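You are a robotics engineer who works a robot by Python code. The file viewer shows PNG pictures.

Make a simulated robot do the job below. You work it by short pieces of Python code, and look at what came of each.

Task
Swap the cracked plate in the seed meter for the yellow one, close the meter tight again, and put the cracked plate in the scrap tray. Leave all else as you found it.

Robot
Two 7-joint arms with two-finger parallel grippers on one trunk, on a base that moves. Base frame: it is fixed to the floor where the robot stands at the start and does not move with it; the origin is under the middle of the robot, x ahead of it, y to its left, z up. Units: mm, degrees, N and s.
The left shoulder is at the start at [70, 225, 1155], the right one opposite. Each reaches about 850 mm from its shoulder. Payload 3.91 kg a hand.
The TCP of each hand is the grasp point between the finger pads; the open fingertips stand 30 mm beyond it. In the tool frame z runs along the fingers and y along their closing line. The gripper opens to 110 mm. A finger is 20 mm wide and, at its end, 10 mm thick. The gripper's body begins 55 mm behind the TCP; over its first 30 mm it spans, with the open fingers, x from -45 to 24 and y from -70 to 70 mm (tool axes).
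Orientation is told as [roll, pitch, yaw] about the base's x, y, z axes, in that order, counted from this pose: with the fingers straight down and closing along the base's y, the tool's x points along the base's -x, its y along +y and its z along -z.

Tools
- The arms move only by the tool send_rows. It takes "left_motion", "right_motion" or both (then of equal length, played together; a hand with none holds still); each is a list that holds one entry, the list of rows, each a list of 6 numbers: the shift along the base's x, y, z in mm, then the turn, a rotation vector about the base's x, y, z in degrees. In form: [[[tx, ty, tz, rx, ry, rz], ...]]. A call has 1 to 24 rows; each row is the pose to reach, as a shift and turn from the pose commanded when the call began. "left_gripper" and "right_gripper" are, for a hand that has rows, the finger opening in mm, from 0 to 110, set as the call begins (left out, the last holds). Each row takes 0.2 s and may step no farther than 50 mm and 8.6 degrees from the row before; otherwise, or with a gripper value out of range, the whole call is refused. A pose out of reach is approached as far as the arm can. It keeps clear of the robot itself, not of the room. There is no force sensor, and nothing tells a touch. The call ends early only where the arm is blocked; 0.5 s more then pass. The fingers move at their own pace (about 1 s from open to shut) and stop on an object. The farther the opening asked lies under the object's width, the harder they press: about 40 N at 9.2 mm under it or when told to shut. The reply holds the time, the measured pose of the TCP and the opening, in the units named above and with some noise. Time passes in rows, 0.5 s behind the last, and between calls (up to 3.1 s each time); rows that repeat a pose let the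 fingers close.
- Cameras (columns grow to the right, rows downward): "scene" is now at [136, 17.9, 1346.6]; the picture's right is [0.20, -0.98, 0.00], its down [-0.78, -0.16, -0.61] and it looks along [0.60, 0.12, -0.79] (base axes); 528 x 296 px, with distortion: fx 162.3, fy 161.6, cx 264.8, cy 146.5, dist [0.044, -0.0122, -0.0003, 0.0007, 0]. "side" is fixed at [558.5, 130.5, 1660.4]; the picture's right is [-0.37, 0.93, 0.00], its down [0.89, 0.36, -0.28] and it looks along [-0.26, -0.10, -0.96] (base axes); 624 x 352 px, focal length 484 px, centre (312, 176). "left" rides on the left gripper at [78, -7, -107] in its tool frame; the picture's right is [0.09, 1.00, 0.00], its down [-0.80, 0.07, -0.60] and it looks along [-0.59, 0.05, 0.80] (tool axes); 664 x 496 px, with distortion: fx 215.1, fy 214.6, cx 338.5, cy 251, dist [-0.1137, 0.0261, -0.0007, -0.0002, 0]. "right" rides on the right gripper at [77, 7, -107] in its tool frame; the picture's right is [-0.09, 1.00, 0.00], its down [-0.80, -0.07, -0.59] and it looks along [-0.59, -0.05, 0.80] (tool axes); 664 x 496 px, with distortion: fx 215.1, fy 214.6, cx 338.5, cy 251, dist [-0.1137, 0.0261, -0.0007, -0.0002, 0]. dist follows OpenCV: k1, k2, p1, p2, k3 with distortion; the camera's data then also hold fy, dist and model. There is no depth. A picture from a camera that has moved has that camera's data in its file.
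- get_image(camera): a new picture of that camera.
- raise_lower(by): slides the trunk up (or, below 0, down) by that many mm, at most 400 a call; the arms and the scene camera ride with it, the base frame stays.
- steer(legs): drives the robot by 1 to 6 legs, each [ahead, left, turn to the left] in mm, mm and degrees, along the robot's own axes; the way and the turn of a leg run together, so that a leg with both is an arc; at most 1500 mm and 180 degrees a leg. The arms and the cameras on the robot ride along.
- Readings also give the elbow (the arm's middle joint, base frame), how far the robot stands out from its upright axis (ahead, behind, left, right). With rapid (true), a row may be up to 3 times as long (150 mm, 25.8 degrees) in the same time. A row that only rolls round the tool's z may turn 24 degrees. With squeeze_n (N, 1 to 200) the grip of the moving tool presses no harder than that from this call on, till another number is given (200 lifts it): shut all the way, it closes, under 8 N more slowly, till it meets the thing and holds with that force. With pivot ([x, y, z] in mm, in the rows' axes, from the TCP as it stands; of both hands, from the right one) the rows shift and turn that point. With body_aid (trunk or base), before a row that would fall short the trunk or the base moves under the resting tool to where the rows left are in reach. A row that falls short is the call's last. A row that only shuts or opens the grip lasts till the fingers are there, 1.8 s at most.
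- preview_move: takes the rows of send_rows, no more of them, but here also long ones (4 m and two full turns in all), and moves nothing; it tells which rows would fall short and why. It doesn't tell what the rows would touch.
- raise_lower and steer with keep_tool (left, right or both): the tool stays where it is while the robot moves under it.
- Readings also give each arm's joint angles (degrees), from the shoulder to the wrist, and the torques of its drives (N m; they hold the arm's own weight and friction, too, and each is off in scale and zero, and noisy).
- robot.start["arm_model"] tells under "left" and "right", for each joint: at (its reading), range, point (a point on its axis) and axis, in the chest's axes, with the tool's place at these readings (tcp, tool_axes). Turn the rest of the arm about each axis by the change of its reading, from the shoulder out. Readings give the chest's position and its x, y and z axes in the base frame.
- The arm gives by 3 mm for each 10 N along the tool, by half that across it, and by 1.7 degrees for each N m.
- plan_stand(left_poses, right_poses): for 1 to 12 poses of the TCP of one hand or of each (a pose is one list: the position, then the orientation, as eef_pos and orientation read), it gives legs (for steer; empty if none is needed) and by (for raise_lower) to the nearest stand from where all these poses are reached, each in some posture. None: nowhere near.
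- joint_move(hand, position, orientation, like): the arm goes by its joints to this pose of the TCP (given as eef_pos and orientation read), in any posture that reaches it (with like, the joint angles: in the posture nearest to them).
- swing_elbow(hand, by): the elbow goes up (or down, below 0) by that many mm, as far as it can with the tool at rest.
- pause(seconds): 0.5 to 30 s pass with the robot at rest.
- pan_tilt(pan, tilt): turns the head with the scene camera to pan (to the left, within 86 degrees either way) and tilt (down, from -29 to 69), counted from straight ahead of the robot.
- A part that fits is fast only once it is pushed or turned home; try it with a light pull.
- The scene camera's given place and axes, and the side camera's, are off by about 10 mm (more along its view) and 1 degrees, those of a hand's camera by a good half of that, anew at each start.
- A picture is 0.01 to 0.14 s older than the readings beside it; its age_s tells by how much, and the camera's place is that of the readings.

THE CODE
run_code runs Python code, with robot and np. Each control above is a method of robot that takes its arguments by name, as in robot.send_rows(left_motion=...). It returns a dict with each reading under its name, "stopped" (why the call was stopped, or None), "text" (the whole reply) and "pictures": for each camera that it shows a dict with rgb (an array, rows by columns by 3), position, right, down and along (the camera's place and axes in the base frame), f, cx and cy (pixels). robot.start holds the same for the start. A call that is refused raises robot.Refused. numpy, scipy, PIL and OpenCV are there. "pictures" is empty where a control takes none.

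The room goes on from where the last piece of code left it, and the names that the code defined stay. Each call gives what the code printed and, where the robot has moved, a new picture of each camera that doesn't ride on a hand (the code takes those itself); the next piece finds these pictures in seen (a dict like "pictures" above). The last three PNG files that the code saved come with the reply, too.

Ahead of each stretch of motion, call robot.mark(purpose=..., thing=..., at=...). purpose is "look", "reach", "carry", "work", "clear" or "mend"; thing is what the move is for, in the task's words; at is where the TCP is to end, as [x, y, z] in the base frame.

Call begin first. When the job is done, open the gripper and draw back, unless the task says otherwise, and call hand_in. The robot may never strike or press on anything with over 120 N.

Request:
begin()

```text
The code runs in /workdir/runs/start0.
time: 0.0
left_eef_pos: [350.8, 326.3, 1123.6]
left_orientation: [-0.1, 0.1, -0.1]
left_finger_gap: 110.0
left_joint angles: [4.7, 133.6, 20.9, 121.1, -83.9, 49.5, 130.5]
left_joint torques: [6.25, 7.03, 5.51, -5.34, -0.1, 0.09, -0.07]
left_elbow: [67.3, 435.3, 1368.7]
right_eef_pos: [304.8, -40.9, 1130.0]
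right_orientation: [0.0, 0.0, -0.1]
right_finger_gap: 110.1
right_joint angles: [141.2, 25.6, -90.2, 120.5, -83.6, 50.7, -172.1]
right_joint torques: [11.75, 1.02, 7.09, -5.7, 0.05, -0.03, 0.01]
right_elbow: [247.1, -333.1, 1372.6]
trunk travel left (down, up): [-650.0, 290.0]
robot x, y, heading: [2.5, 0.1, -0.0]
stands out: [403.0, 265.0, 520.0, 393.0]
chest position: [3.6, 2.4, 1154.0]
chest axes: [[1.0, 0.0, -0.0027], [0.0, 1.0, -0.0011], [0.0027, 0.0011, 1.0]]
head pan, tilt: [11.3, 52.3]
at 0 s; pictures: scene, side
```

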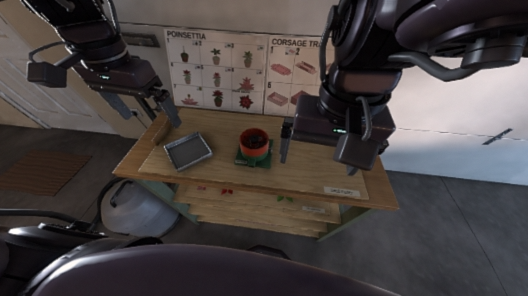

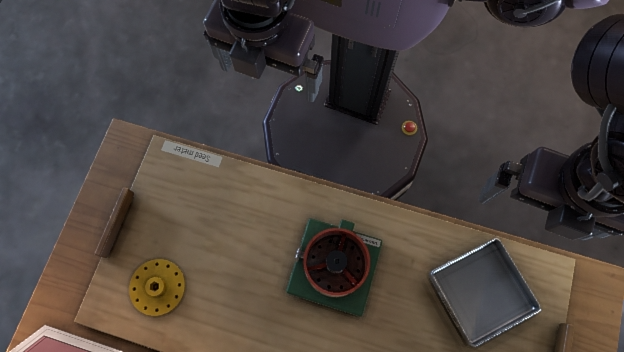

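```python
from PIL import Image
import cv2, json
print(robot.start.keys())
for k,v in robot.start.items():
    if k not in ('pictures','text'): print(k, v)
pics={}
for c in ['scene','side','left','right']:
    r=robot.get_image(camera=c)
    p=r['pictures'][c]
    pics[c]=p
    print(c,{k:v for k,v in p.items() if k!='rgb'})
def up(p,box,s,name):
    a=p['rgb'] if isinstance(p,dict) else p
    im=Image.fromarray(np.asarray(a).astype(np.uint8))
    if box: im=im.crop(box)
    im=im.resize((int(im.width*s),int(im.height*s)),Image.LANCZOS)
    im.save(name)
up(pics['side'],(270,200,400,330),7,'a.png')
up(pics['left'],None,1.5,'b.png')
up(pics['right'],None,1.5,'c.png')
```

```text
dict_keys(['stopped', 'text', 'time', 'left_eef_pos', 'left_orientation', 'left_finger_gap', 'left_joint angles', 'left_joint torques', 'left_elbow', 'right_eef_pos', 'right_orientation', 'right_finger_gap', 'right_joint angles', 'right_joint torques', 'right_elbow', 'trunk travel left (down, up)', 'robot x, y, heading', 'stands out', 'chest position', 'chest axes', 'head pan, tilt', 'pictures', 'arm_model'])
stopped None
time 0.0
left_eef_pos [350.8, 326.3, 1123.6]
left_orientation [-0.1, 0.1, -0.1]
left_finger_gap 110.0
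left_joint angles [4.7, 133.6, 20.9, 121.1, -83.9, 49.5, 130.5]
left_joint torques [6.25, 7.03, 5.51, -5.34, -0.1, 0.09, -0.07]
left_elbow [67.3, 435.3, 1368.7]
right_eef_pos [304.8, -40.9, 1130.0]
right_orientation [0.0, 0.0, -0.1]
right_finger_gap 110.1
right_joint angles [141.2, 25.6, -90.2, 120.5, -83.6, 50.7, -172.1]
right_joint torques [11.75, 1.02, 7.09, -5.7, 0.05, -0.03, 0.01]
right_elbow [247.1, -333.1, 1372.6]
trunk travel left (down, up) [-650.0, 290.0]
robot x, y, heading [2.5, 0.1, -0.0]
stands out [403.0, 265.0, 520.0, 393.0]
chest position [3.6, 2.4, 1154.0]
chest axes [[1.0, 0.0, -0.0027], [0.0, 1.0, -0.0011], [0.0027, 0.0011, 1.0]]
head pan, tilt [11.3, 52.3]
arm_model {'left': {'at': [4.75, 133.57, 20.86, 121.07, -83.87, 49.48, 130.52], 'range': [[-66.0, 170.0], [-23.0, 147.0], [-147.0, 147.0], [2.0, 144.0], [-84.0, 84.0], [-115.0, 115.0], [-172.0, 172.0]], 'point': [[66.9, 153.8, 0.5], [66.9, 223.8, 0.6], [61.6, 288.9, 62.5], [67.4, 436.0, 213.6], [306.3, 279.4, 209.9], [343.6, 322.8, 161.4], [343.8, 322.8, 106.4]], 'axis': [[0.0, -1.0, -0.0011], [0.9963, -0.0001, 0.0854], [0.0589, -0.7238, -0.6875], [0.4127, 0.6448, -0.6434], [-0.4187, -0.4931, -0.7626], [-0.7602, 0.6497, -0.0027], [-0.0045, -0.0011, 1.0]], 'slides': [False, False, False, False, False, False, False], 'tcp': [344.4, 323.0, -28.6], 'tool_axes': [[-1.0, -0.0001, -0.0045], [-0.0001, 1.0, 0.0011], [0.0045, 0.0011, -1.0]]}, 'right': {'at': [141.19, 25.58, -90.24, 120.51, -83.64, 50.66, -172.11], 'range': [[-66.0, 170.0], [-23.0, 147.0], [-147.0, 147.0], [2.0, 144.0], [-84.0, 84.0], [-115.0, 115.0], [-172.0, 172.0]], 'point': [[66.9, -156.2, 0.2], [66.9, -226.2, 0.1], [117.6, -265.1, 63.5], [241.4, -337.9, 218.0], [239.4, -52.3, 214.1], [297.1, -44.2, 166.8], [297.4, -44.1, 111.8]], 'axis':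 [[0.0, -1.0, -0.0011], [0.7809, 0.0007, -0.6247], [0.5635, -0.4325, 0.7039], [-0.7797, 0.0031, 0.6261], [0.624, 0.0852, 0.7767], [-0.137, 0.9906, 0.0014], [0.0051, 0.0021, -1.0]], 'slides': [False, False, False, False, False, False, False], 'tcp': [298.0, -43.8, -23.2], 'tool_axes': [[-1.0, 0.0002, -0.0051], [0.0002, 1.0, 0.0021], [0.0051, 0.0021, -1.0]]}}
scene {'position': array([ 136. ,   17.9, 1346.6]), 'right': array([ 1.954e-01, -9.807e-01,  5.000e-04]), 'down': array([-0.7775, -0.1552, -0.6094]), 'along': array([ 0.5978,  0.1187, -0.7928]), 'f': 162.3, 'cx': 264.8, 'cy': 146.5, 'fy': 161.6, 'dist': array([ 0.044 , -0.0122, -0.0003,  0.0007,  0.    ]), 'model': 'radial', 'age_s': 0.117}
side {'position': array([ 558.5,  130.5, 1660.4]), 'right': array([-0.3704,  0.9289,  0.    ]), 'down': array([ 0.8928,  0.356 , -0.276 ]), 'along': array([-0.2564, -0.1022, -0.9611]), 'f': 483.6, 'cx': 312.0, 'cy': 176.0, 'age_s': 0.105}
left {'position': array([ 273.8,  318.8, 1230.5]), 'right': array([-0.0878,  0.9961, -0.0022]), 'down': array([0.8017, 0.0719, 0.5934]), 'along': array([ 0.5913,  0.0504, -0.8049]), 'f': 215.1, 'cx': 338.5, 'cy': 251.0, 'fy': 214.6, 'dist': array([-0.1137,  0.0261, -0.0007, -0.0002,  0.    ]), 'model': 'radial', 'age_s': 0.103}
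right {'position': array([ 227.7,  -34.7, 1235.4]), 'right': array([ 0.089 ,  0.996 , -0.0014]), 'down': array([ 0.8012, -0.0708,  0.5942]), 'along': array([ 0.5917, -0.0539, -0.8043]), 'f': 215.1, 'cx': 338.5, 'cy': 251.0, 'fy': 214.6, 'dist': array([-0.1137,  0.0261, -0.0007, -0.0002,  0.    ]), 'model': 'radial', 'age_s': 0.102}
at 0 s; pictures: a.png, b.png, c.png
```

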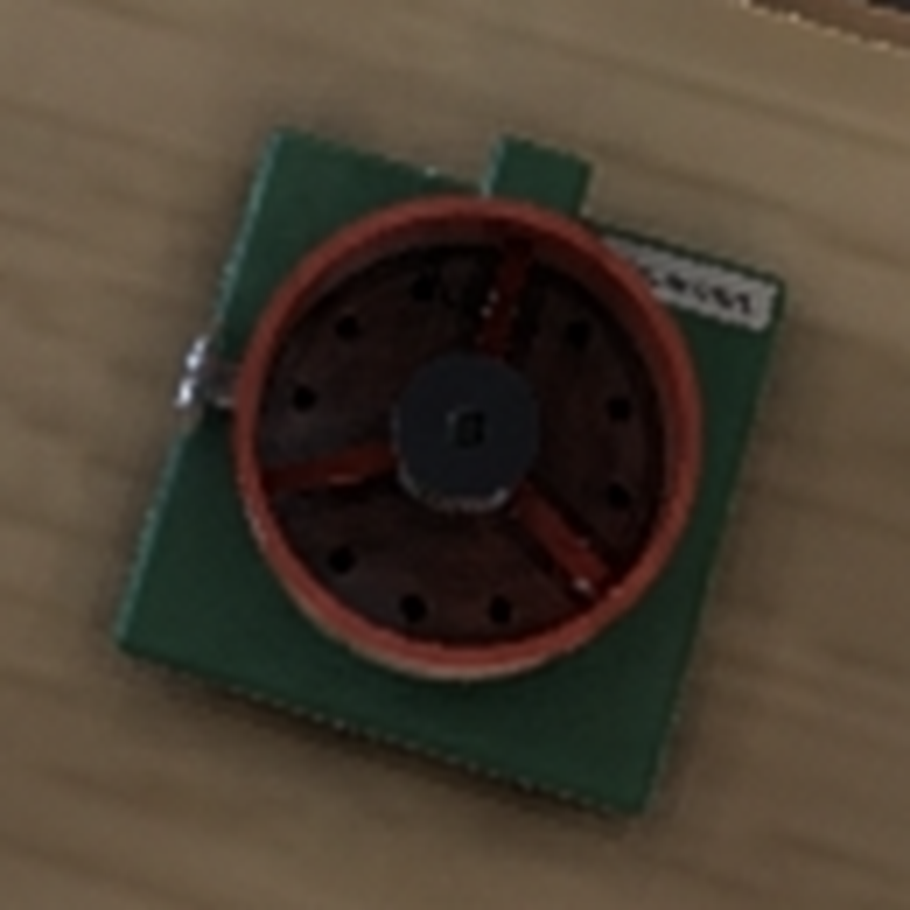

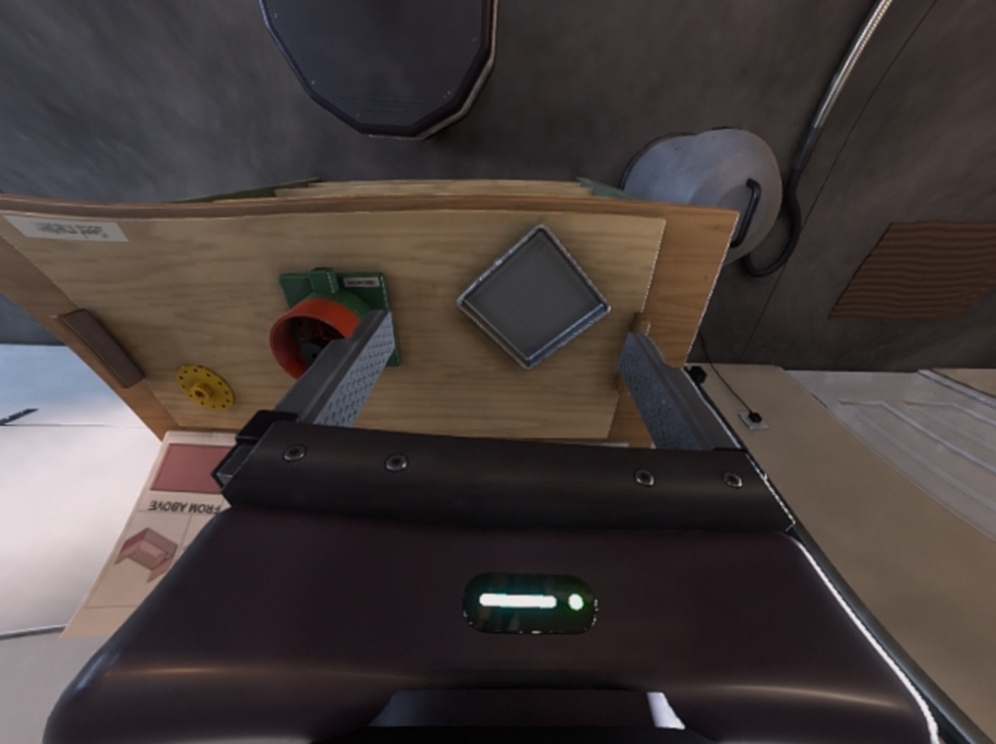

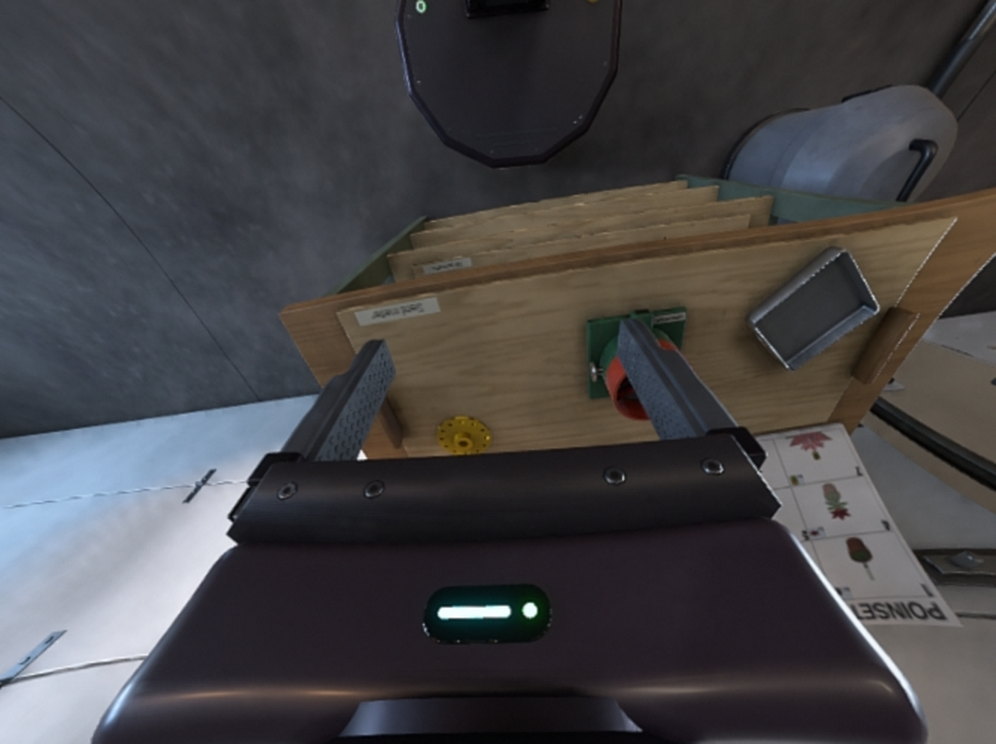

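```python
def stack(c,n=8):
    acc=[]
    for i in range(n):
        r=robot.get_image(camera=c); p=r['pictures'][c]; acc.append(np.asarray(p['rgb']).astype(float))
    q=dict(p); q['rgb']=np.mean(acc,0)
    return q,r
def gam(a,g=0.6): return 255*(np.clip(np.asarray(a,float),0,255)/255)**g
for c in pics: 
    pics[c],r=stack(c)
print(r['time'] if 'time' in r else r.keys())
up(gam(pics['scene']['rgb']),(220,110,300,180),12,'a.png')
up(gam(pics['left']['rgb']),(165,165,280,265),9,'b.png')
up(gam(pics['right']['rgb']),(375,190,475,290),9,'c.png')
```

```text
dict_keys(['stopped', 'text', 'taken', 'pictures'])
at 0 s; pictures: a.png, b.png, c.png
```

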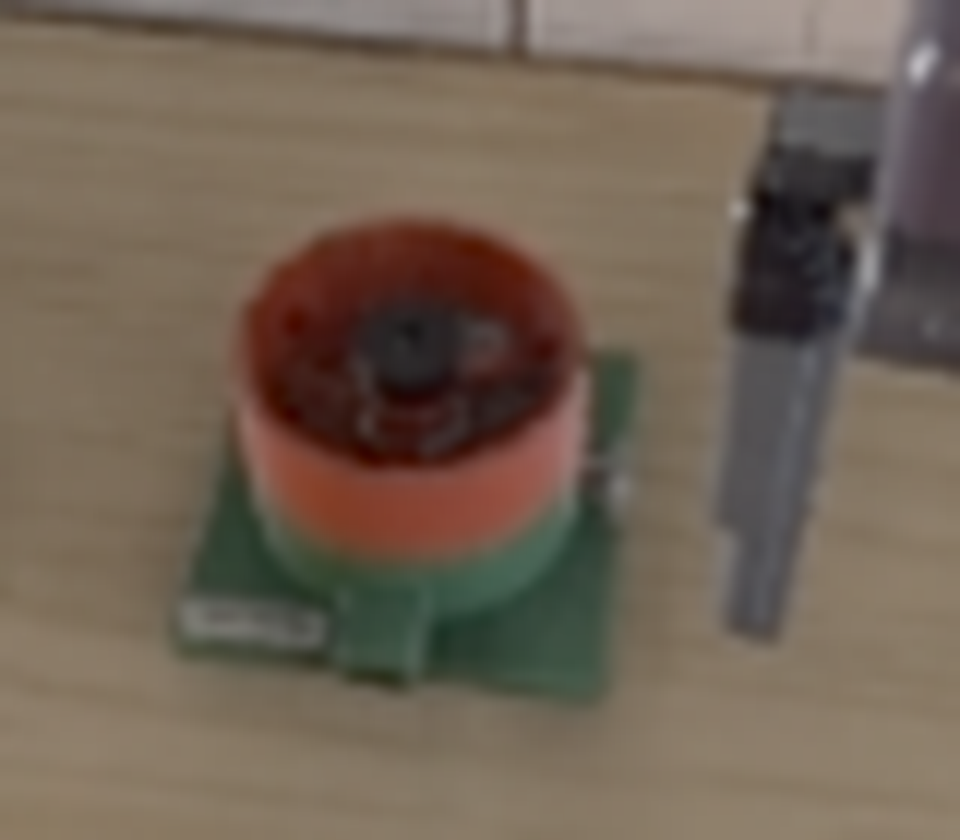

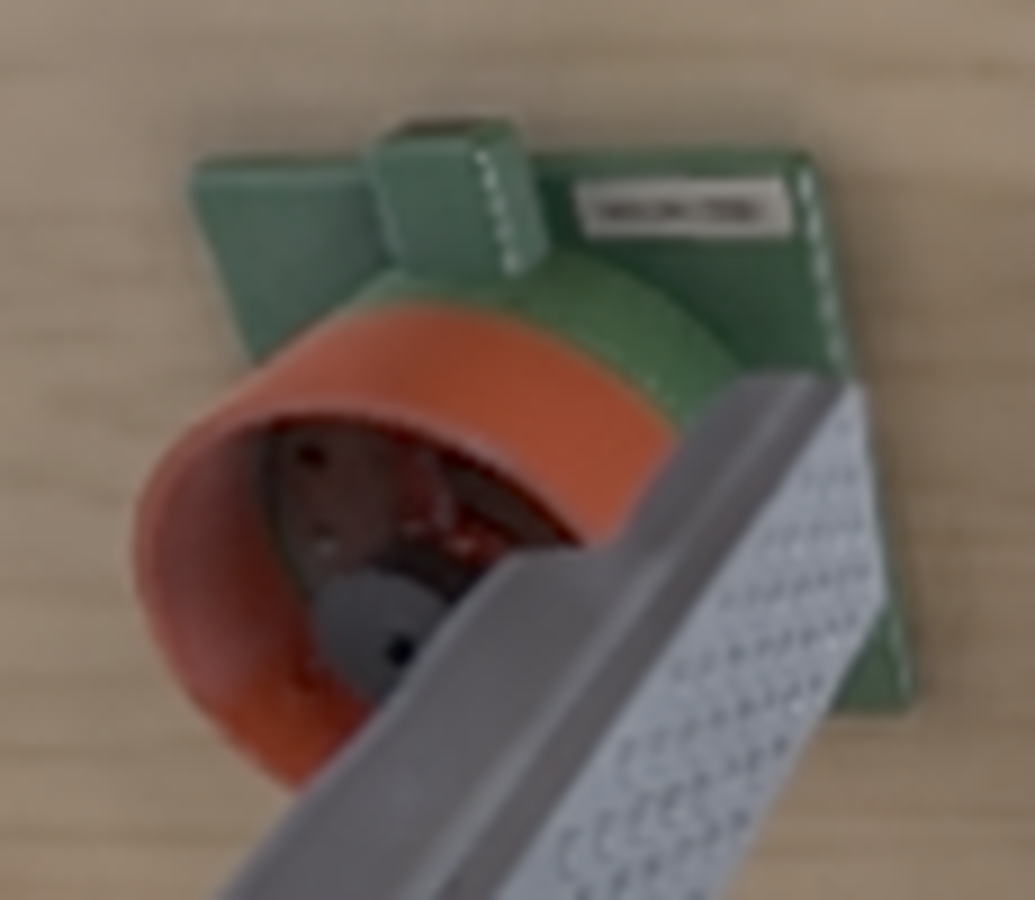

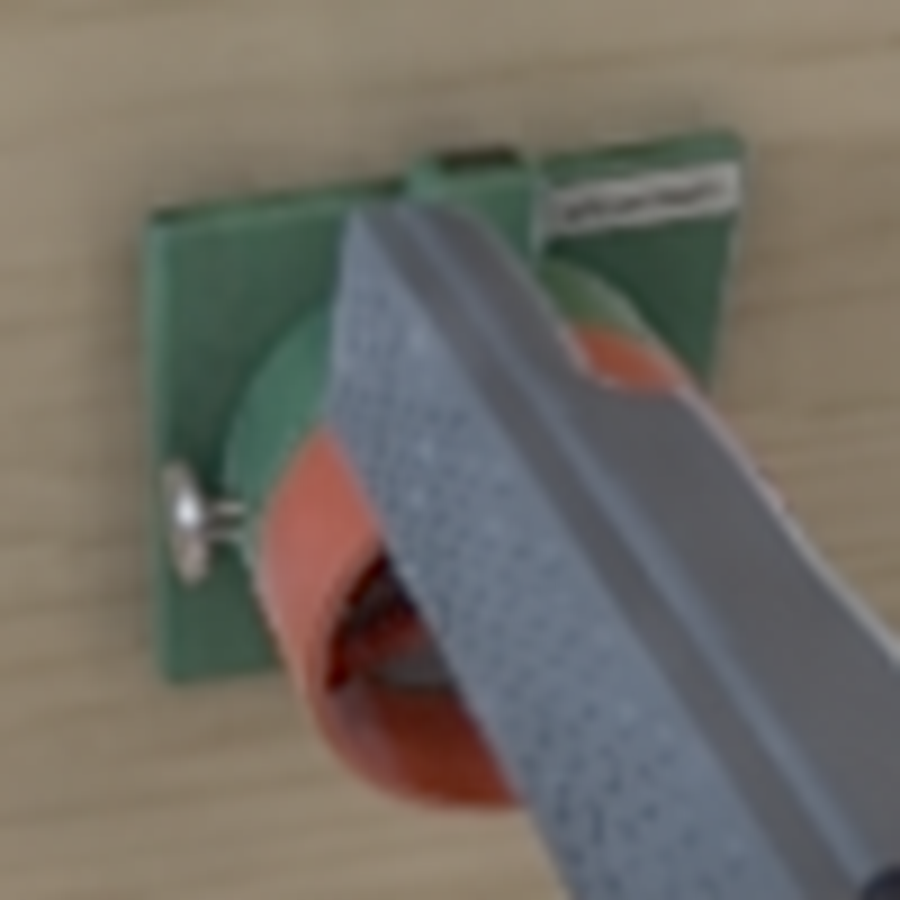

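```python
up(gam(pics['side']['rgb']),(115,245,200,330),11,'a.png')
up(gam(pics['side']['rgb'],0.45),(285,210,390,320),9,'b.png')
up(gam(pics['side']['rgb'],0.8),None,2.2,'c.png')
```

```text
at 0 s; pictures: a.png, b.png, c.png
```

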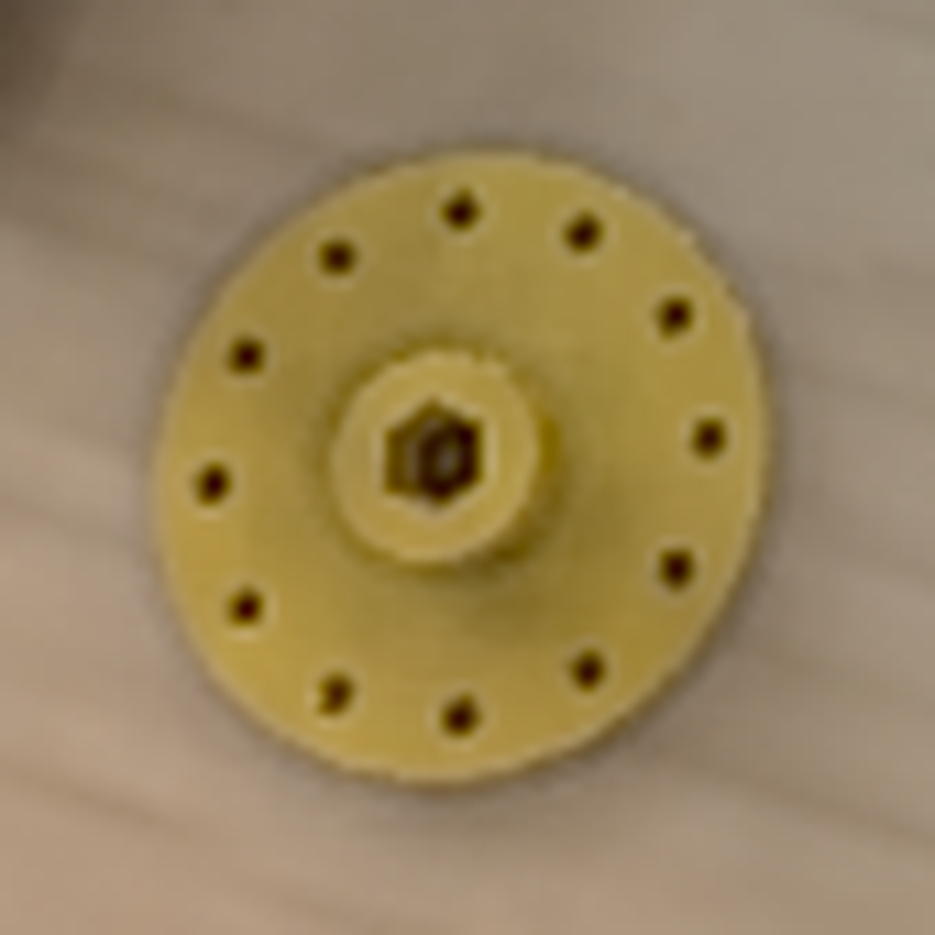

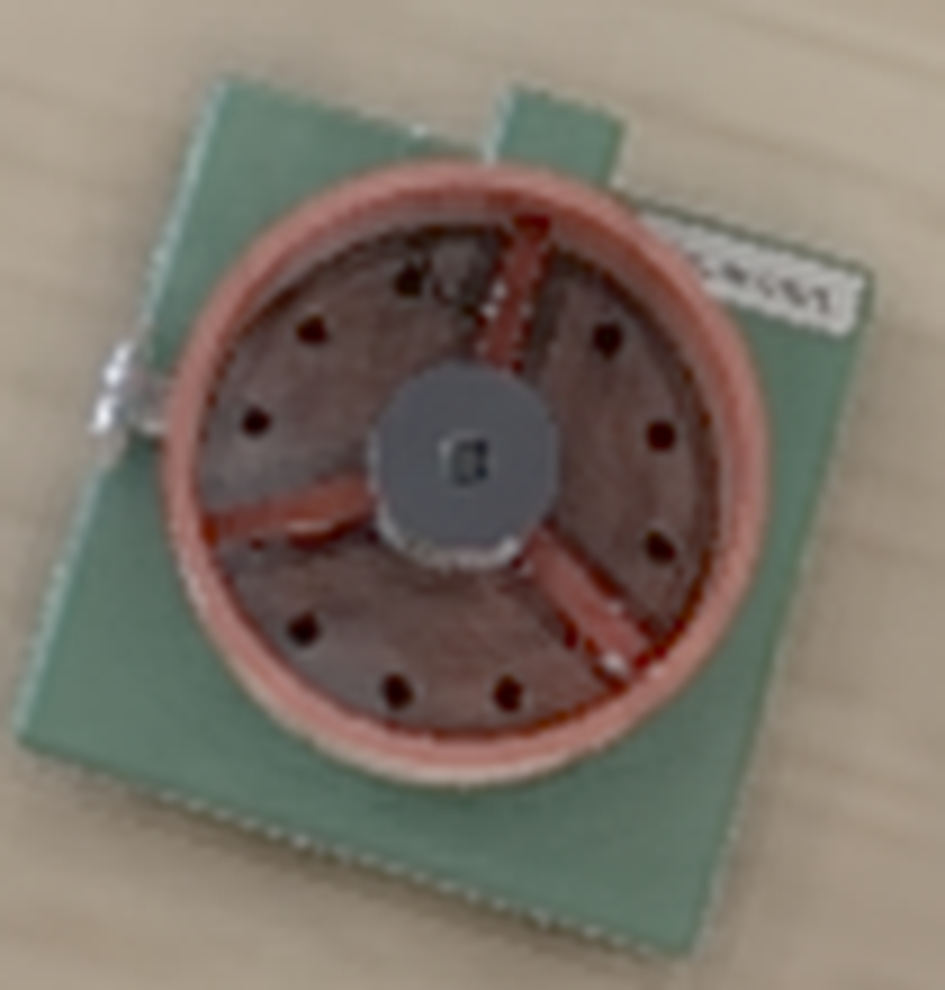

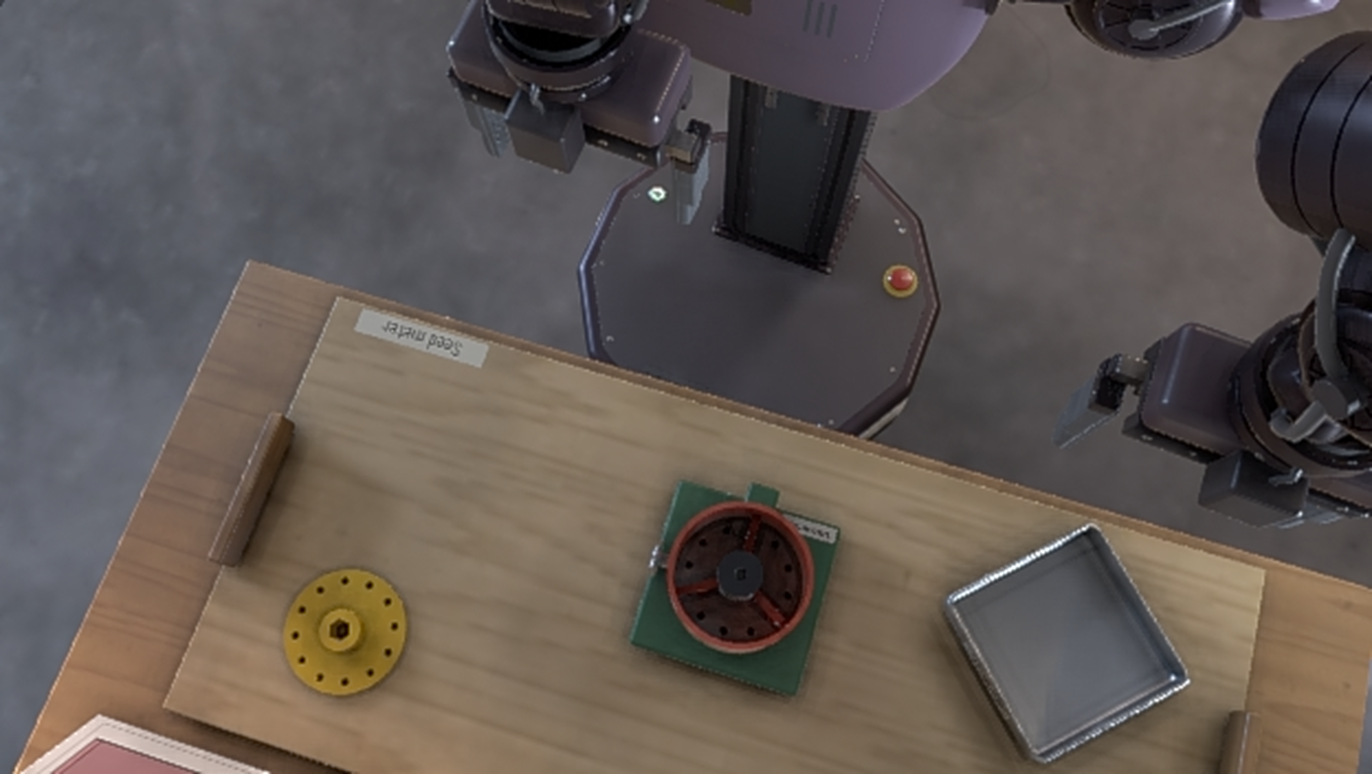

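```python
from scipy.optimize import least_squares
from scipy.spatial.transform import Rotation as Rot
def Rc(p):
    M=np.array([p['right'],p['down'],p['along']],float)
    u,s,vt=np.linalg.svd(M); return u@vt
def proj(p,X):
    X=np.atleast_2d(X).astype(float)
    c=(X-np.array(p['position']))@Rc(p).T
    x=c[:,0]/c[:,2]; y=c[:,1]/c[:,2]
    d=p.get('dist')
    if d is not None:
        r2=x*x+y*y; k=1+d[0]*r2+d[1]*r2*r2+d[4]*r2**3
        x,y=x*k+2*d[2]*x*y+d[3]*(r2+2*x*x), y*k+d[2]*(r2+2*y*y)+2*d[3]*x*y
    return np.stack([p['f']*x+p['cx'],p.get('fy',p['f'])*y+p['cy']],1)
def ray(p,uv):
    K=np.array([[p['f'],0,p['cx']],[0,p.get('fy',p['f']),p['cy']],[0,0,1]])
    d=p.get('dist'); d=np.zeros(5) if d is None else np.array(d)
    n=cv2.undistortPointsIter(np.array(uv,float).reshape(-1,1,2),K,d,None,None,(cv2.TERM_CRITERIA_COUNT,50,0)).reshape(-1,2)
    v=np.c_[n,np.ones(len(n))]@Rc(p)
    return v/np.linalg.norm(v,axis=1,keepdims=True)
def onz(p,uv,z):
    v=ray(p,uv); o=np.array(p['position'])
    return o+v*((z-o[2])/v[:,2])[:,None]
def tri(obs):
    A=np.zeros((3,3));b=np.zeros(3)
    for p,uv in obs:
        v=ray(p,uv)[0]; M=np.eye(3)-np.outer(v,v); A+=M;b+=M@np.array(p['position'])
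    X=np.linalg.solve(A,b)
    return X,[np.round(proj(p,X)[0]-uv,1) for p,uv in obs]
def cr(o,s,x,y): return np.array([o[0]+x/s,o[1]+y/s])
S=lambda x,y:cr((285,210),9,x,y); L=lambda x,y:cr((165,165),9,x,y); Rr=lambda x,y:cr((375,190),9,x,y); C=lambda x,y:cr((220,110),12,x,y)
P0=dict(pics)
obs={
'base_nr':{'side':S(228,75),'left':L(192,175),'right':Rr(150,225),'scene':C(603,680)},
'base_nl':{'side':S(875,268),'left':L(808,163),'right':Rr(745,140),'scene':C(172,640)},
'base_fl':{'side':S(692,953),'left':L(915,710)},
'base_fr':{'side':S(17,738),'right':Rr(168,685),'scene':C(637,355)},
'knob':{'side':S(464,460),'left':L(398,648),'scene':C(410,337)},
'yel':{'side':cr((115,245),11,435,455),'left':np.array([200,392])/1.5,'right':np.array([463,440])/1.5},
'tray_n':{'side':np.array([1092,524])/2.2,'left':np.array([541,225])/1.5,'right':np.array([843,248])/1.5},
'tray_r':{'side':np.array([944,602])/2.2,'left':np.array([458,301])/1.5,'right':np.array([748,321])/1.5},
'tray_f':{'side':np.array([1040,762])/2.2,'left':np.array([527,368])/1.5,'right':np.array([789,370])/1.5},
'tray_l':{'side':np.array([1190,682])/2.2,'left':np.array([610,309])/1.5,'right':np.array([879,310])/1.5},
'board_nr':{'side':np.array([338,297])/2.2,'right':np.array([338,312])/1.5},
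'board_nl':{'side':np.array([1266,570])/2.2,'left':np.array([666,219])/1.5,'right':np.array([957,217])/1.5},
}
for k,o in obs.items():
    X,e=tri([(P0[c],uv) for c,uv in o.items()]); print(k,np.round(X,1),e)
up(gam(pics['scene']['rgb'],0.7),(100,10,420,260),4,'a.png')
```

```text
base_nr [417.7  57.5 866.9] [array([-7.7, -2. ]), array([1.7, 0.7]), array([ 4.3, -2.5]), array([-0.8, -0.5])]
base_nl [408.7 183.8 863.3] [array([-6.7, -0.1]), array([1.1, 0.2]), array([ 3. , -2.3]), array([-1. , -0.6])]
base_fl [529.1 199.3 879.6] [array([-1.7, -2.2]), array([1.9, 1.1])]
base_fr [544.   68.8 865.4] [array([-7.4, -0.7]), array([ 3.4, -3.5]), array([-0.7, -1.2])]
knob [473.4 126.3 941.4] [array([-5.8, -3.1]), array([ 2.8, -1.4]), array([-1.7, -1.3])]
yel [ 607.7 -130.8  879. ] [array([-7.5, -5.1]), array([1.9, 0.9]), array([ 4.4, -1.3])]
tray_n [338.6 360.6 870.8] [array([-4.1,  1. ]), array([1.1, 0.5]), array([ 3.9, -2.1])]
tray_r [432.9 274.5 867.7] [array([-5.3,  0.4]), array([ 1.3, -0.1]), array([ 3.5, -1.1])]
tray_f [515.8 367.3 876.3] [array([-6.7,  1.2]), array([ 1.1, -0.6]), array([ 4.3, -0.7])]
tray_l [423.8 455.6 874.2] [array([-4.1,  1.8]), array([0.4, 0.1]), array([ 4.3, -1.7])]
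board_nr [ 376.9 -250.5  869.8] [array([-5.6, -4.5]), array([ 6.8, -0.5])]
board_nl [319.6 500.1 848.9] [array([-3.6,  2.5]), array([-0.2,  0.3]), array([ 8.8, -4.3])]
at 0 s; pictures: a.png
```

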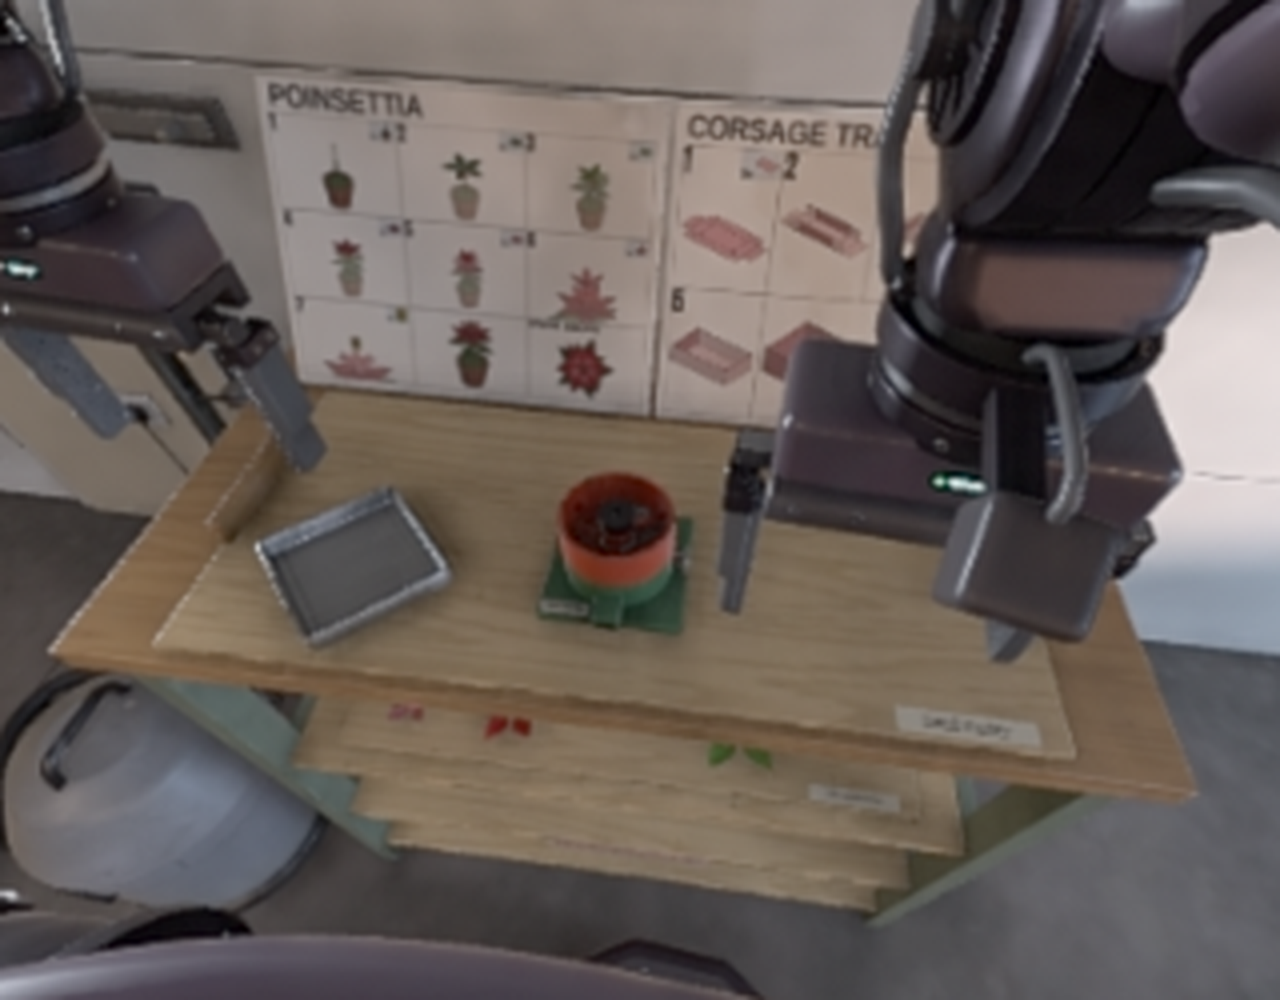

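```python
st=robot.start
def prev(hand,rows):
    r=robot.preview_move(**{hand+'_motion':[rows]})
    return r['text']
L0=np.array(st['left_eef_pos']); R0=np.array(st['right_eef_pos'])
def tgt(p0,p,yaw=0): return [*(np.array(p)-p0),0,0,yaw]
print('L yel',prev('left',[tgt(L0,(607,-131,1000),-30),tgt(L0,(607,-131,895),-30)]))
print('L meter',prev('left',[tgt(L0,(475,127,1030),-30),tgt(L0,(475,127,920),-30)]))
print('R meter',prev('right',[tgt(R0,(475,127,1030),-30),tgt(R0,(475,127,920),-30)]))
print('R meter0',prev('right',[tgt(R0,(475,127,1030),0),tgt(R0,(475,127,920),0)]))
print('R yel',prev('right',[tgt(R0,(607,-131,1000),0),tgt(R0,(607,-131,895),0)]))
print('R tray',prev('right',[tgt(R0,(428,365,1000),0),tgt(R0,(428,365,895),0)]))
print(robot.plan_stand(left_poses=[[607,-131,895,0,0,-30],[475,127,920,0,0,-30],[428,365,895,0,0,0]])['text'])
print(robot.plan_stand(right_poses=[[607,-131,895,0,0,0],[475,127,920,0,0,0],[428,365,895,0,0,0]])['text'])
```

```text
L yel left hand would fall short: row 1, 2 (row 1: joint 2, 5 at its end (1 is at the shoulder); short by 332.0 mm and 18.0 degrees; no clear posture reaches the last pose from here; it does with the base 100.0 mm ahead and 0.0 to the left; it does with the tool turned by [-7.0, -13.0, 0.0] degrees about the base axes; with body_aid the robot looks for a place from which the rows are in reach)
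L meter left hand would fall short: row 1, 2 (row 1: joint 2, 5 at its end (1 is at the shoulder); short by 22.0 mm and 3.0 degrees; another posture of the arm reaches the last pose; with body_aid the robot looks for a place from which the rows are in reach)
R meter every row is in reach
R meter0 right hand would fall short: row 1, 2 (row 1: the arm would meet the robot's body; short by 26.0 mm and 0.0 degrees; another posture of the arm reaches the last pose; with body_aid the robot looks for a place from which the rows are in reach)
R yel right hand would fall short: row 1, 2 (row 1: joint 3, 7 at its end (1 is at the shoulder); short by 185.0 mm and 0.0 degrees; another posture of the arm reaches the last pose; with body_aid the robot looks for a place from which the rows are in reach)
R tray right hand would fall short: row 1, 2 (row 1: the arm would meet the robot's body; short by 235.0 mm and 0.0 degrees; no clear posture reaches the last pose from here; it does with the base 0.0 mm ahead and 200.0 to the left; with body_aid the robot looks for a place from which the rows are in reach)
legs: [[75.0, -150.0, 0.0]]
by: 0.0
legs: [[0.0, 150.0, 0.0], [0.0, 0.0, 15.0]]
by: 0.0
at 0 s; pictures: scene, side
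```

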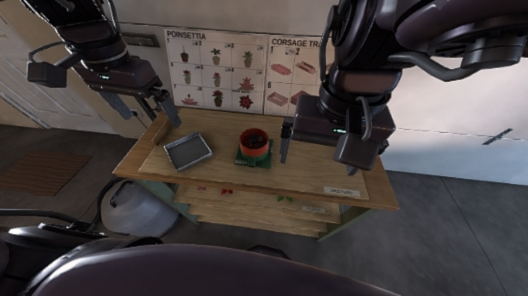

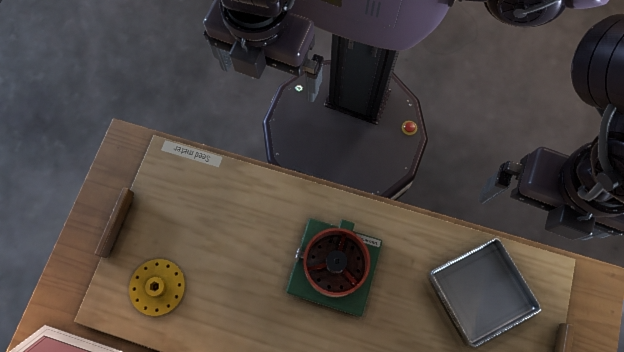

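```python
AM=st['arm_model']
chest_p=np.array(st['chest position']); chest_R=np.array(st['chest axes']).T
def fk(hand,q,cp=None,cR=None,full=False):
    cp=chest_p if cp is None else cp; cR=chest_R if cR is None else cR
    m=AM[hand]; R=np.eye(3); t=np.zeros(3); pts=[]
    for i in range(7):
        a=np.array(m['axis'][i]); a=a/np.linalg.norm(a); p=np.array(m['point'][i])
        pts.append(cp+cR@(R@p+t))
        Ri=Rot.from_rotvec(a*np.radians(q[i]-m['at'][i])).as_matrix()
        t=R@(p-Ri@p)+t; R=R@Ri
    P=cp+cR@(R@np.array(m['tcp'])+t); T=cR@R@np.array(m['tool_axes']).T
    return (P,T,np.array(pts)) if full else (P,T)
D0=np.diag([-1.,1,-1])
def ori2R(o): return Rot.from_euler('xyz',o,degrees=True).as_matrix()@D0
def R2ori(R): return Rot.from_matrix(R@D0).as_euler('xyz',degrees=True)
def ik_all(hand,pos,ori,dz=0,n=60,seed=0):
    rng=np.random.default_rng(seed); rg=np.array(AM[hand]['range']); T0=ori2R(ori); out=[]
    for k in range(n):
        q0=rng.uniform(rg[:,0],rg[:,1])
        def f(q):
            P,T=fk(hand,q,chest_p+[0,0,dz])
            return np.r_[(P-pos),300*Rot.from_matrix(T@T0.T).as_rotvec()]
        s=least_squares(f,q0,bounds=(rg[:,0],rg[:,1]),max_nfev=60)
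        if s.cost<0.5: out.append((s.x,fk(hand,s.x,chest_p+[0,0,dz],full=True)[2][3]))
    return out
np.set_printoptions(precision=1,suppress=True,linewidth=200)
for hand,pos,ori in [('left',(475,127,930),(0,0,-60)),('right',(475,127,930),(0,0,-60)),('right',(607,-131,890),(0,0,-60))]:
    print(hand,pos)
    o=ik_all(hand,np.array(pos),ori,n=30)
    for q,e in sorted(o,key=lambda a:a[1][2]): print(q,e)
```

```text
left (475, 127, 930)
[ 105.6   32.5 -102.8  100.3  -83.4   12.1   97. ] [ 325.3  371.2 1220.8]
[ 106.5   32.4 -104.   100.5  -82.6   12.8   97.2] [ 324.7  370.6 1224.5]
[ 130.5   21.2 -136.   105.6  -52.7   28.6  108.5] [ 296.4  322.  1327.9]
[ 130.8   21.  -136.4  105.7  -52.1   28.8  108.8] [ 295.8  320.7 1329.4]
right (475, 127, 930)
[ 103.8  -14.  -102.2   61.5  -82.7   19.2 -134.7] [ 349.6 -132.4 1218.5]
right (607, -131, 890)
at 0 s; pictures: none, as the robot has not moved
```

```python
import time
def rod(a,th):
    K=np.array([[0,-a[2],a[1]],[a[2],0,-a[0]],[-a[1],a[0],0]]); return np.eye(3)+np.sin(th)*K+(1-np.cos(th))*K@K
AX={h:np.array(AM[h]['axis'])/np.linalg.norm(AM[h]['axis'],axis=1,keepdims=True) for h in AM}
PT={h:np.array(AM[h]['point']) for h in AM}
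def fkj(hand,q,cp):
    m=AM[hand]; R=chest_R.copy(); t=cp.copy(); pts=[];axs=[]
    for i in range(7):
        a=AX[hand][i]; p=PT[hand][i]
        pts.append(R@p+t); axs.append(R@a)
        Ri=rod(a,np.radians(q[i]-m['at'][i]))
        t=R@(p-Ri@p)+t; R=R@Ri
    P=R@np.array(m['tcp'])+t; T=R@np.array(m['tool_axes']).T
    pts=np.array(pts);axs=np.array(axs)
    J=np.r_[np.cross(axs,P-pts).T,300*axs.T]
    return P,T,pts,J
def ik(hand,q0,pos,T0,cp,free7=False,it=80):
    rg=np.array(AM[hand]['range'],float); q=np.array(q0,float)
    if free7: rg[6]=[-1e4,1e4]
    for k in range(it):
        P,T,pts,J=fkj(hand,q,cp)
        e=np.r_[pos-P,300*Rot.from_matrix(T0@T.T).as_rotvec()]
        n=np.linalg.norm(e)
        if n<0.2: return q,pts
        if n>80: e*=80/n
        act=np.ones(7,bool)
        for _ in range(4):
            Ja=J*act
            dq=np.degrees(Ja.T@np.linalg.solve(Ja@Ja.T+25*np.eye(6),e))
            bad=((q<=rg[:,0])&(dq<0))|((q>=rg[:,1])&(dq>0))
            if not bad.any(): break
            act&=~bad
        q=np.clip(q+dq,rg[:,0],rg[:,1])
    return None
def ik_all(hand,pos,ori,dz=0,n=60,seed=0,dxy=(0,0)):
    rng=np.random.default_rng(seed); rg=np.array(AM[hand]['range']); out=[]
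    for k in range(n):
        s=ik(hand,rng.uniform(rg[:,0],rg[:,1]),np.array(pos,float),ori2R(ori),chest_p+[dxy[0],dxy[1],dz],True)
        if s: 
            q=s[0]; q[6]=(q[6]+180)%360-180; out.append((q,s[1][3]))
    return out
for hand,pos in [('left',(475,127,930)),('right',(475,127,930)),('right',(607,-131,890))]:
  for dz in (0,120):
    print(hand,pos,dz)
    o=ik_all(hand,pos,(0,0,0),dz,n=80)
    last=None
    for q,e in sorted(o,key=lambda a:(a[0][0]>60,a[1][2])):
        if last is None or np.abs(q-last).max()>10: print('  ',q,e); last=q
```

```text
left (475, 127, 930) 0
   [ 105.1   32.6 -102.1  100.1  -84.    11.8  156.8] [ 325.7  371.4 1218.5]
   [ 115.6   29.9 -115.8  102.3  -73.2   18.9  160.2] [ 316.9  360.  1262.5]
   [ 123.5   26.2 -126.3  104.   -63.4   24.1  164. ] [ 307.5  344.1 1296.7]
   [ 136.5   15.2 -145.   107.   -40.7   32.4  174. ] [ 283.7  293.7 1355.1]
left (475, 127, 930) 120
   [ 81.1  32.5 -92.8  93.1 -82.8  -7.9 150.3] [ 331.   370.4 1232.4]
   [  88.6   31.6 -103.1   94.6  -76.3   -2.3  152.8] [ 336.   366.9 1263.1]
   [  97.3   29.1 -115.1   96.4  -68.     4.   156.6] [ 340.2  356.5 1300.1]
   [ 108.9   22.7 -131.6   98.9  -53.9   12.2  163.7] [ 342.1  328.2 1353. ]
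   [ 118.    13.5 -146.2  101.   -37.9   18.6  172.4] [ 338.1  285.4 1397.8]
right (475, 127, 930) 0
   [ 102.8  -13.9 -100.7   60.9  -84.    17.5  164.5] [ 350.7 -132.7 1213.9]
   [ 116.6  -16.5 -119.6   69.2  -63.    36.7  177.9] [ 327.6 -121.7 1271.9]
   [ 118.3  -17.1 -121.8   70.2  -59.7   38.6 -179.9] [ 323.5 -119.4 1278.6]
   [ 123.7  -19.1 -128.6   73.4  -47.9   43.8 -171.8] [ 308.9 -110.7 1298.3]
   [ 128.3  -21.4 -134.7   75.8  -35.9   47.2 -163.5] [ 294.2 -100.9 1313. ]
right (475, 127, 930) 120
   [  28.   -20.7  -39.    72.2   10.7 -106.6   33. ] [ 213.9 -105.9 1037.6]
   [  26.5  -22.9  -31.5   72.   -12.8 -106.7   50.3] [ 207.2  -97.5 1038. ]
   [  29.   -20.3  -41.5   71.5   18.9 -106.8   26.9] [ 217.8 -107.4 1039.3]
   [  30.7  -20.   -44.9   69.9   30.6 -107.4   18.2] [ 224.3 -108.  1043.2]
   [  36.3  -20.8  -52.2   63.1   57.7 -110.3   -2.8] [ 243.2 -102.6 1060. ]
   [  41.3  -22.3  -57.    55.8   75.3 -114.3  -17.2] [ 257.4  -94.2 1077.6]
   [ 80.6 -14.7 -92.7  51.  -84.   -6.9 155.6] [ 351.5 -128.2 1226.5]
   [  87.1  -15.4 -104.2   54.8  -77.3    5.4  161.1] [ 354.  -125.5 1255. ]
   [ 100.7  -19.6 -125.7   63.1  -58.    26.   176.9] [ 345.  -108.  1314.4]
   [ 107.3  -23.  -135.4   67.   -44.7   33.3 -172.6] [ 333.2  -93.6 1340.9]
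right (607, -131, 890) 0
   [  95.7   15.  -102.6   55.   -84.    10.9  129.9] [ 364.3 -282.6 1179.1]
   [ 103.2   13.3 -118.5   59.8  -74.1   23.7  136.7] [ 360.9 -275.6 1212.2]
   [ 108.9   10.9 -130.3   63.9  -64.1   32.3  143.9] [ 356.2 -265.4 1238.1]
   [ 116.5    5.6 -147.    69.7  -44.8   42.   158. ] [ 346.1 -242.  1272.9]
right (607, -131, 890) 120
   [ 34.1  -5.5  -8.7  65.3   2.1 -99.8   8.2] [ 254.3 -192.1 1038.3]
   [ 34.5  -5.2 -11.3  64.8  12.6 -99.8  -0.1] [ 255.6 -192.4 1039.4]
   [ 35.5  -5.2 -14.5  63.3  25.6 -99.9 -10.5] [ 259.6 -191.7 1042.7]
   [ 38.1  -5.7 -18.1  59.3  43.5 -99.9 -25.4] [ 269.2 -188.  1051.4]
   [ 47.4  -3.8   3.9  44.1 -76.5 -95.6  76.5] [ 304.3 -205.4 1086.1]
   [ 46.7 -10.8 -17.1  43.8  76.8 -95.4 -57.3] [ 297.3 -161.9 1086.7]
   [ 72.2  11.2 -74.4  38.8 -83.4 -20.1 114. ] [ 356.  -262.9 1188.3]
   [ 77.1  11.7 -88.7  41.8 -79.6  -7.4 119.3] [ 360.9 -265.  1208. ]
   [  81.2   11.6 -100.    44.7  -75.6    2.2  124.2] [ 364.3 -264.9 1225.2]
   [  85.6   10.9 -111.3   48.   -70.3   11.3  129.9] [ 367.1 -262.3 1243.8]
   [  89.8    9.7 -121.7   51.4  -64.    19.   136.1] [ 369.  -257.6 1262.4]
   [  94.4    7.6 -133.1   55.3  -55.2   26.6  144.4] [ 369.9 -249.  1283.7]
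   [  99.9    3.8 -147.    60.   -41.2   34.   156.7] [ 369.  -232.6 1309. ]
at 0 s; pictures: none, as the robot has not moved
```

```python
cmd={'left':[L0.copy(),0.0],'right':[R0.copy(),0.0]}   # commanded position and yaw
last={'r':st}
def show(r,hands=('left','right')):
    print('t',r.get('time'),'stopped',r['stopped'])
    for h in hands:
        print(h,r[h+'_eef_pos'],r[h+'_orientation'],'gap',r[h+'_finger_gap'],'q',r[h+'_joint angles'],'tq',r[h+'_joint torques'])
    print('chest',r['chest position'])
def ease(n):
    s=np.arange(1,n+1)/n
    return 0.5*s+0.5*(0.5-0.5*np.cos(np.pi*s))
def mkrows(hand,wps,step=35,dang=8.0):
    # wps: list of (pos,yaw[,n]); linear pieces
    p0,y0=cmd[hand]; p,y=p0.copy(),y0; rows=[]
    for w in wps:
        P=np.array(w[0],float); Y=y if w[1] is None else w[1]
        n=w[2] if len(w)>2 else max(1,int(np.ceil(max(np.linalg.norm(P-p)/step,abs(Y-y)/dang)-1e-9)))
        for i in range(1,n+1):
            s=i/n; rows.append([*(p+(P-p)*s-p0),0,0,y+(Y-y)*s-y0])
        p,y=P,Y
    return [[float(v) for v in r] for r in rows],p,y
def go(hand,wps,grip=None,step=35,dang=8.0,quiet=False,**kw):
    rows,p,y=mkrows(hand,wps,step,dang)
    a={hand+'_motion':[rows]}
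    if grip is not None: a[hand+'_gripper']=float(grip)
    r=robot.send_rows(**a,**kw)
    cmd[hand]=[p,y]; last['r']=r
    if not quiet: show(r,(hand,))
    if r['stopped']: print('STOPPED',r['text'])
    return r
views={}
def snap(name,cams,n=6):
    for c in cams:
        views[name+'_'+c],_=stack(c,n)
    views[name+'_state']=last['r']
for c in P0: views['s0_'+c]=P0[c]
views['s0_state']=st
rows,_,_=mkrows('right',[((430,75,1060),-100),((474,127,1015),-220),((474,127,990),-340),((474,127,925),-340)])
print(prev('right',rows[3::4]+[rows[-1]]))
robot.mark(purpose='reach',thing='knob of the seed meter',at=[474,127,945])
try:
    r=go('right',[((430,75,1060),-100,7)])
except robot.Refused as e:
    print('refused',e)
    r=go('right',[((430,75,1060),-100)])
print(r['text'])
snap('s1',['right','side','scene','left'])
up(gam(views['s1_right']['rgb'],0.7),None,2,'a.png')
```

```text
every row is in reach
refused row 1 steps farther than a row can; nothing moved
t 3.6 stopped None
right [428.6, 73.1, 1059.4] [-0.1, -0.1, -99.9] gap 110.1 q [133.8, -1.7, -109.4, 87.8, -70.9, 44.5, -80.5] tq [17.45, 4.57, 7.84, -4.73, -0.04, -0.04, 0.04]
chest [3.3, 2.1, 1154.1]
time: 3.6
left_eef_pos: [351.0, 326.2, 1123.5]
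left_orientation: [-0.1, 0.1, -0.1]
left_finger_gap: 110.0
left_joint angles: [4.8, 133.6, 21.0, 121.1, -83.9, 49.7, 130.6]
left_joint torques: [6.23, 7.11, 5.58, -5.38, -0.13, 0.12, -0.07]
left_elbow: [67.3, 435.3, 1368.7]
right_eef_pos: [428.6, 73.1, 1059.4]
right_orientation: [-0.1, -0.1, -99.9]
right_finger_gap: 110.1
right_joint angles: [133.8, -1.7, -109.4, 87.8, -70.9, 44.5, -80.5]
right_joint torques: [17.45, 4.57, 7.84, -4.73, -0.04, -0.04, 0.04]
right_elbow: [289.8, -197.7, 1359.1]
right joints allow a turn about the tool's z of: [250.0, -130.0]
trunk travel left (down, up): [-650.0, 290.0]
robot x, y, heading: [2.5, 0.1, -0.0]
stands out: [500.0, 265.0, 520.0, 283.0]
chest position: [3.3, 2.1, 1154.1]
chest axes: [[1.0, 0.0, -0.0033], [0.0, 1.0, -0.0019], [0.0033, 0.0019, 1.0]]
head pan, tilt: [11.3, 52.3]
at 4 s; pictures: scene, side, a.png
```

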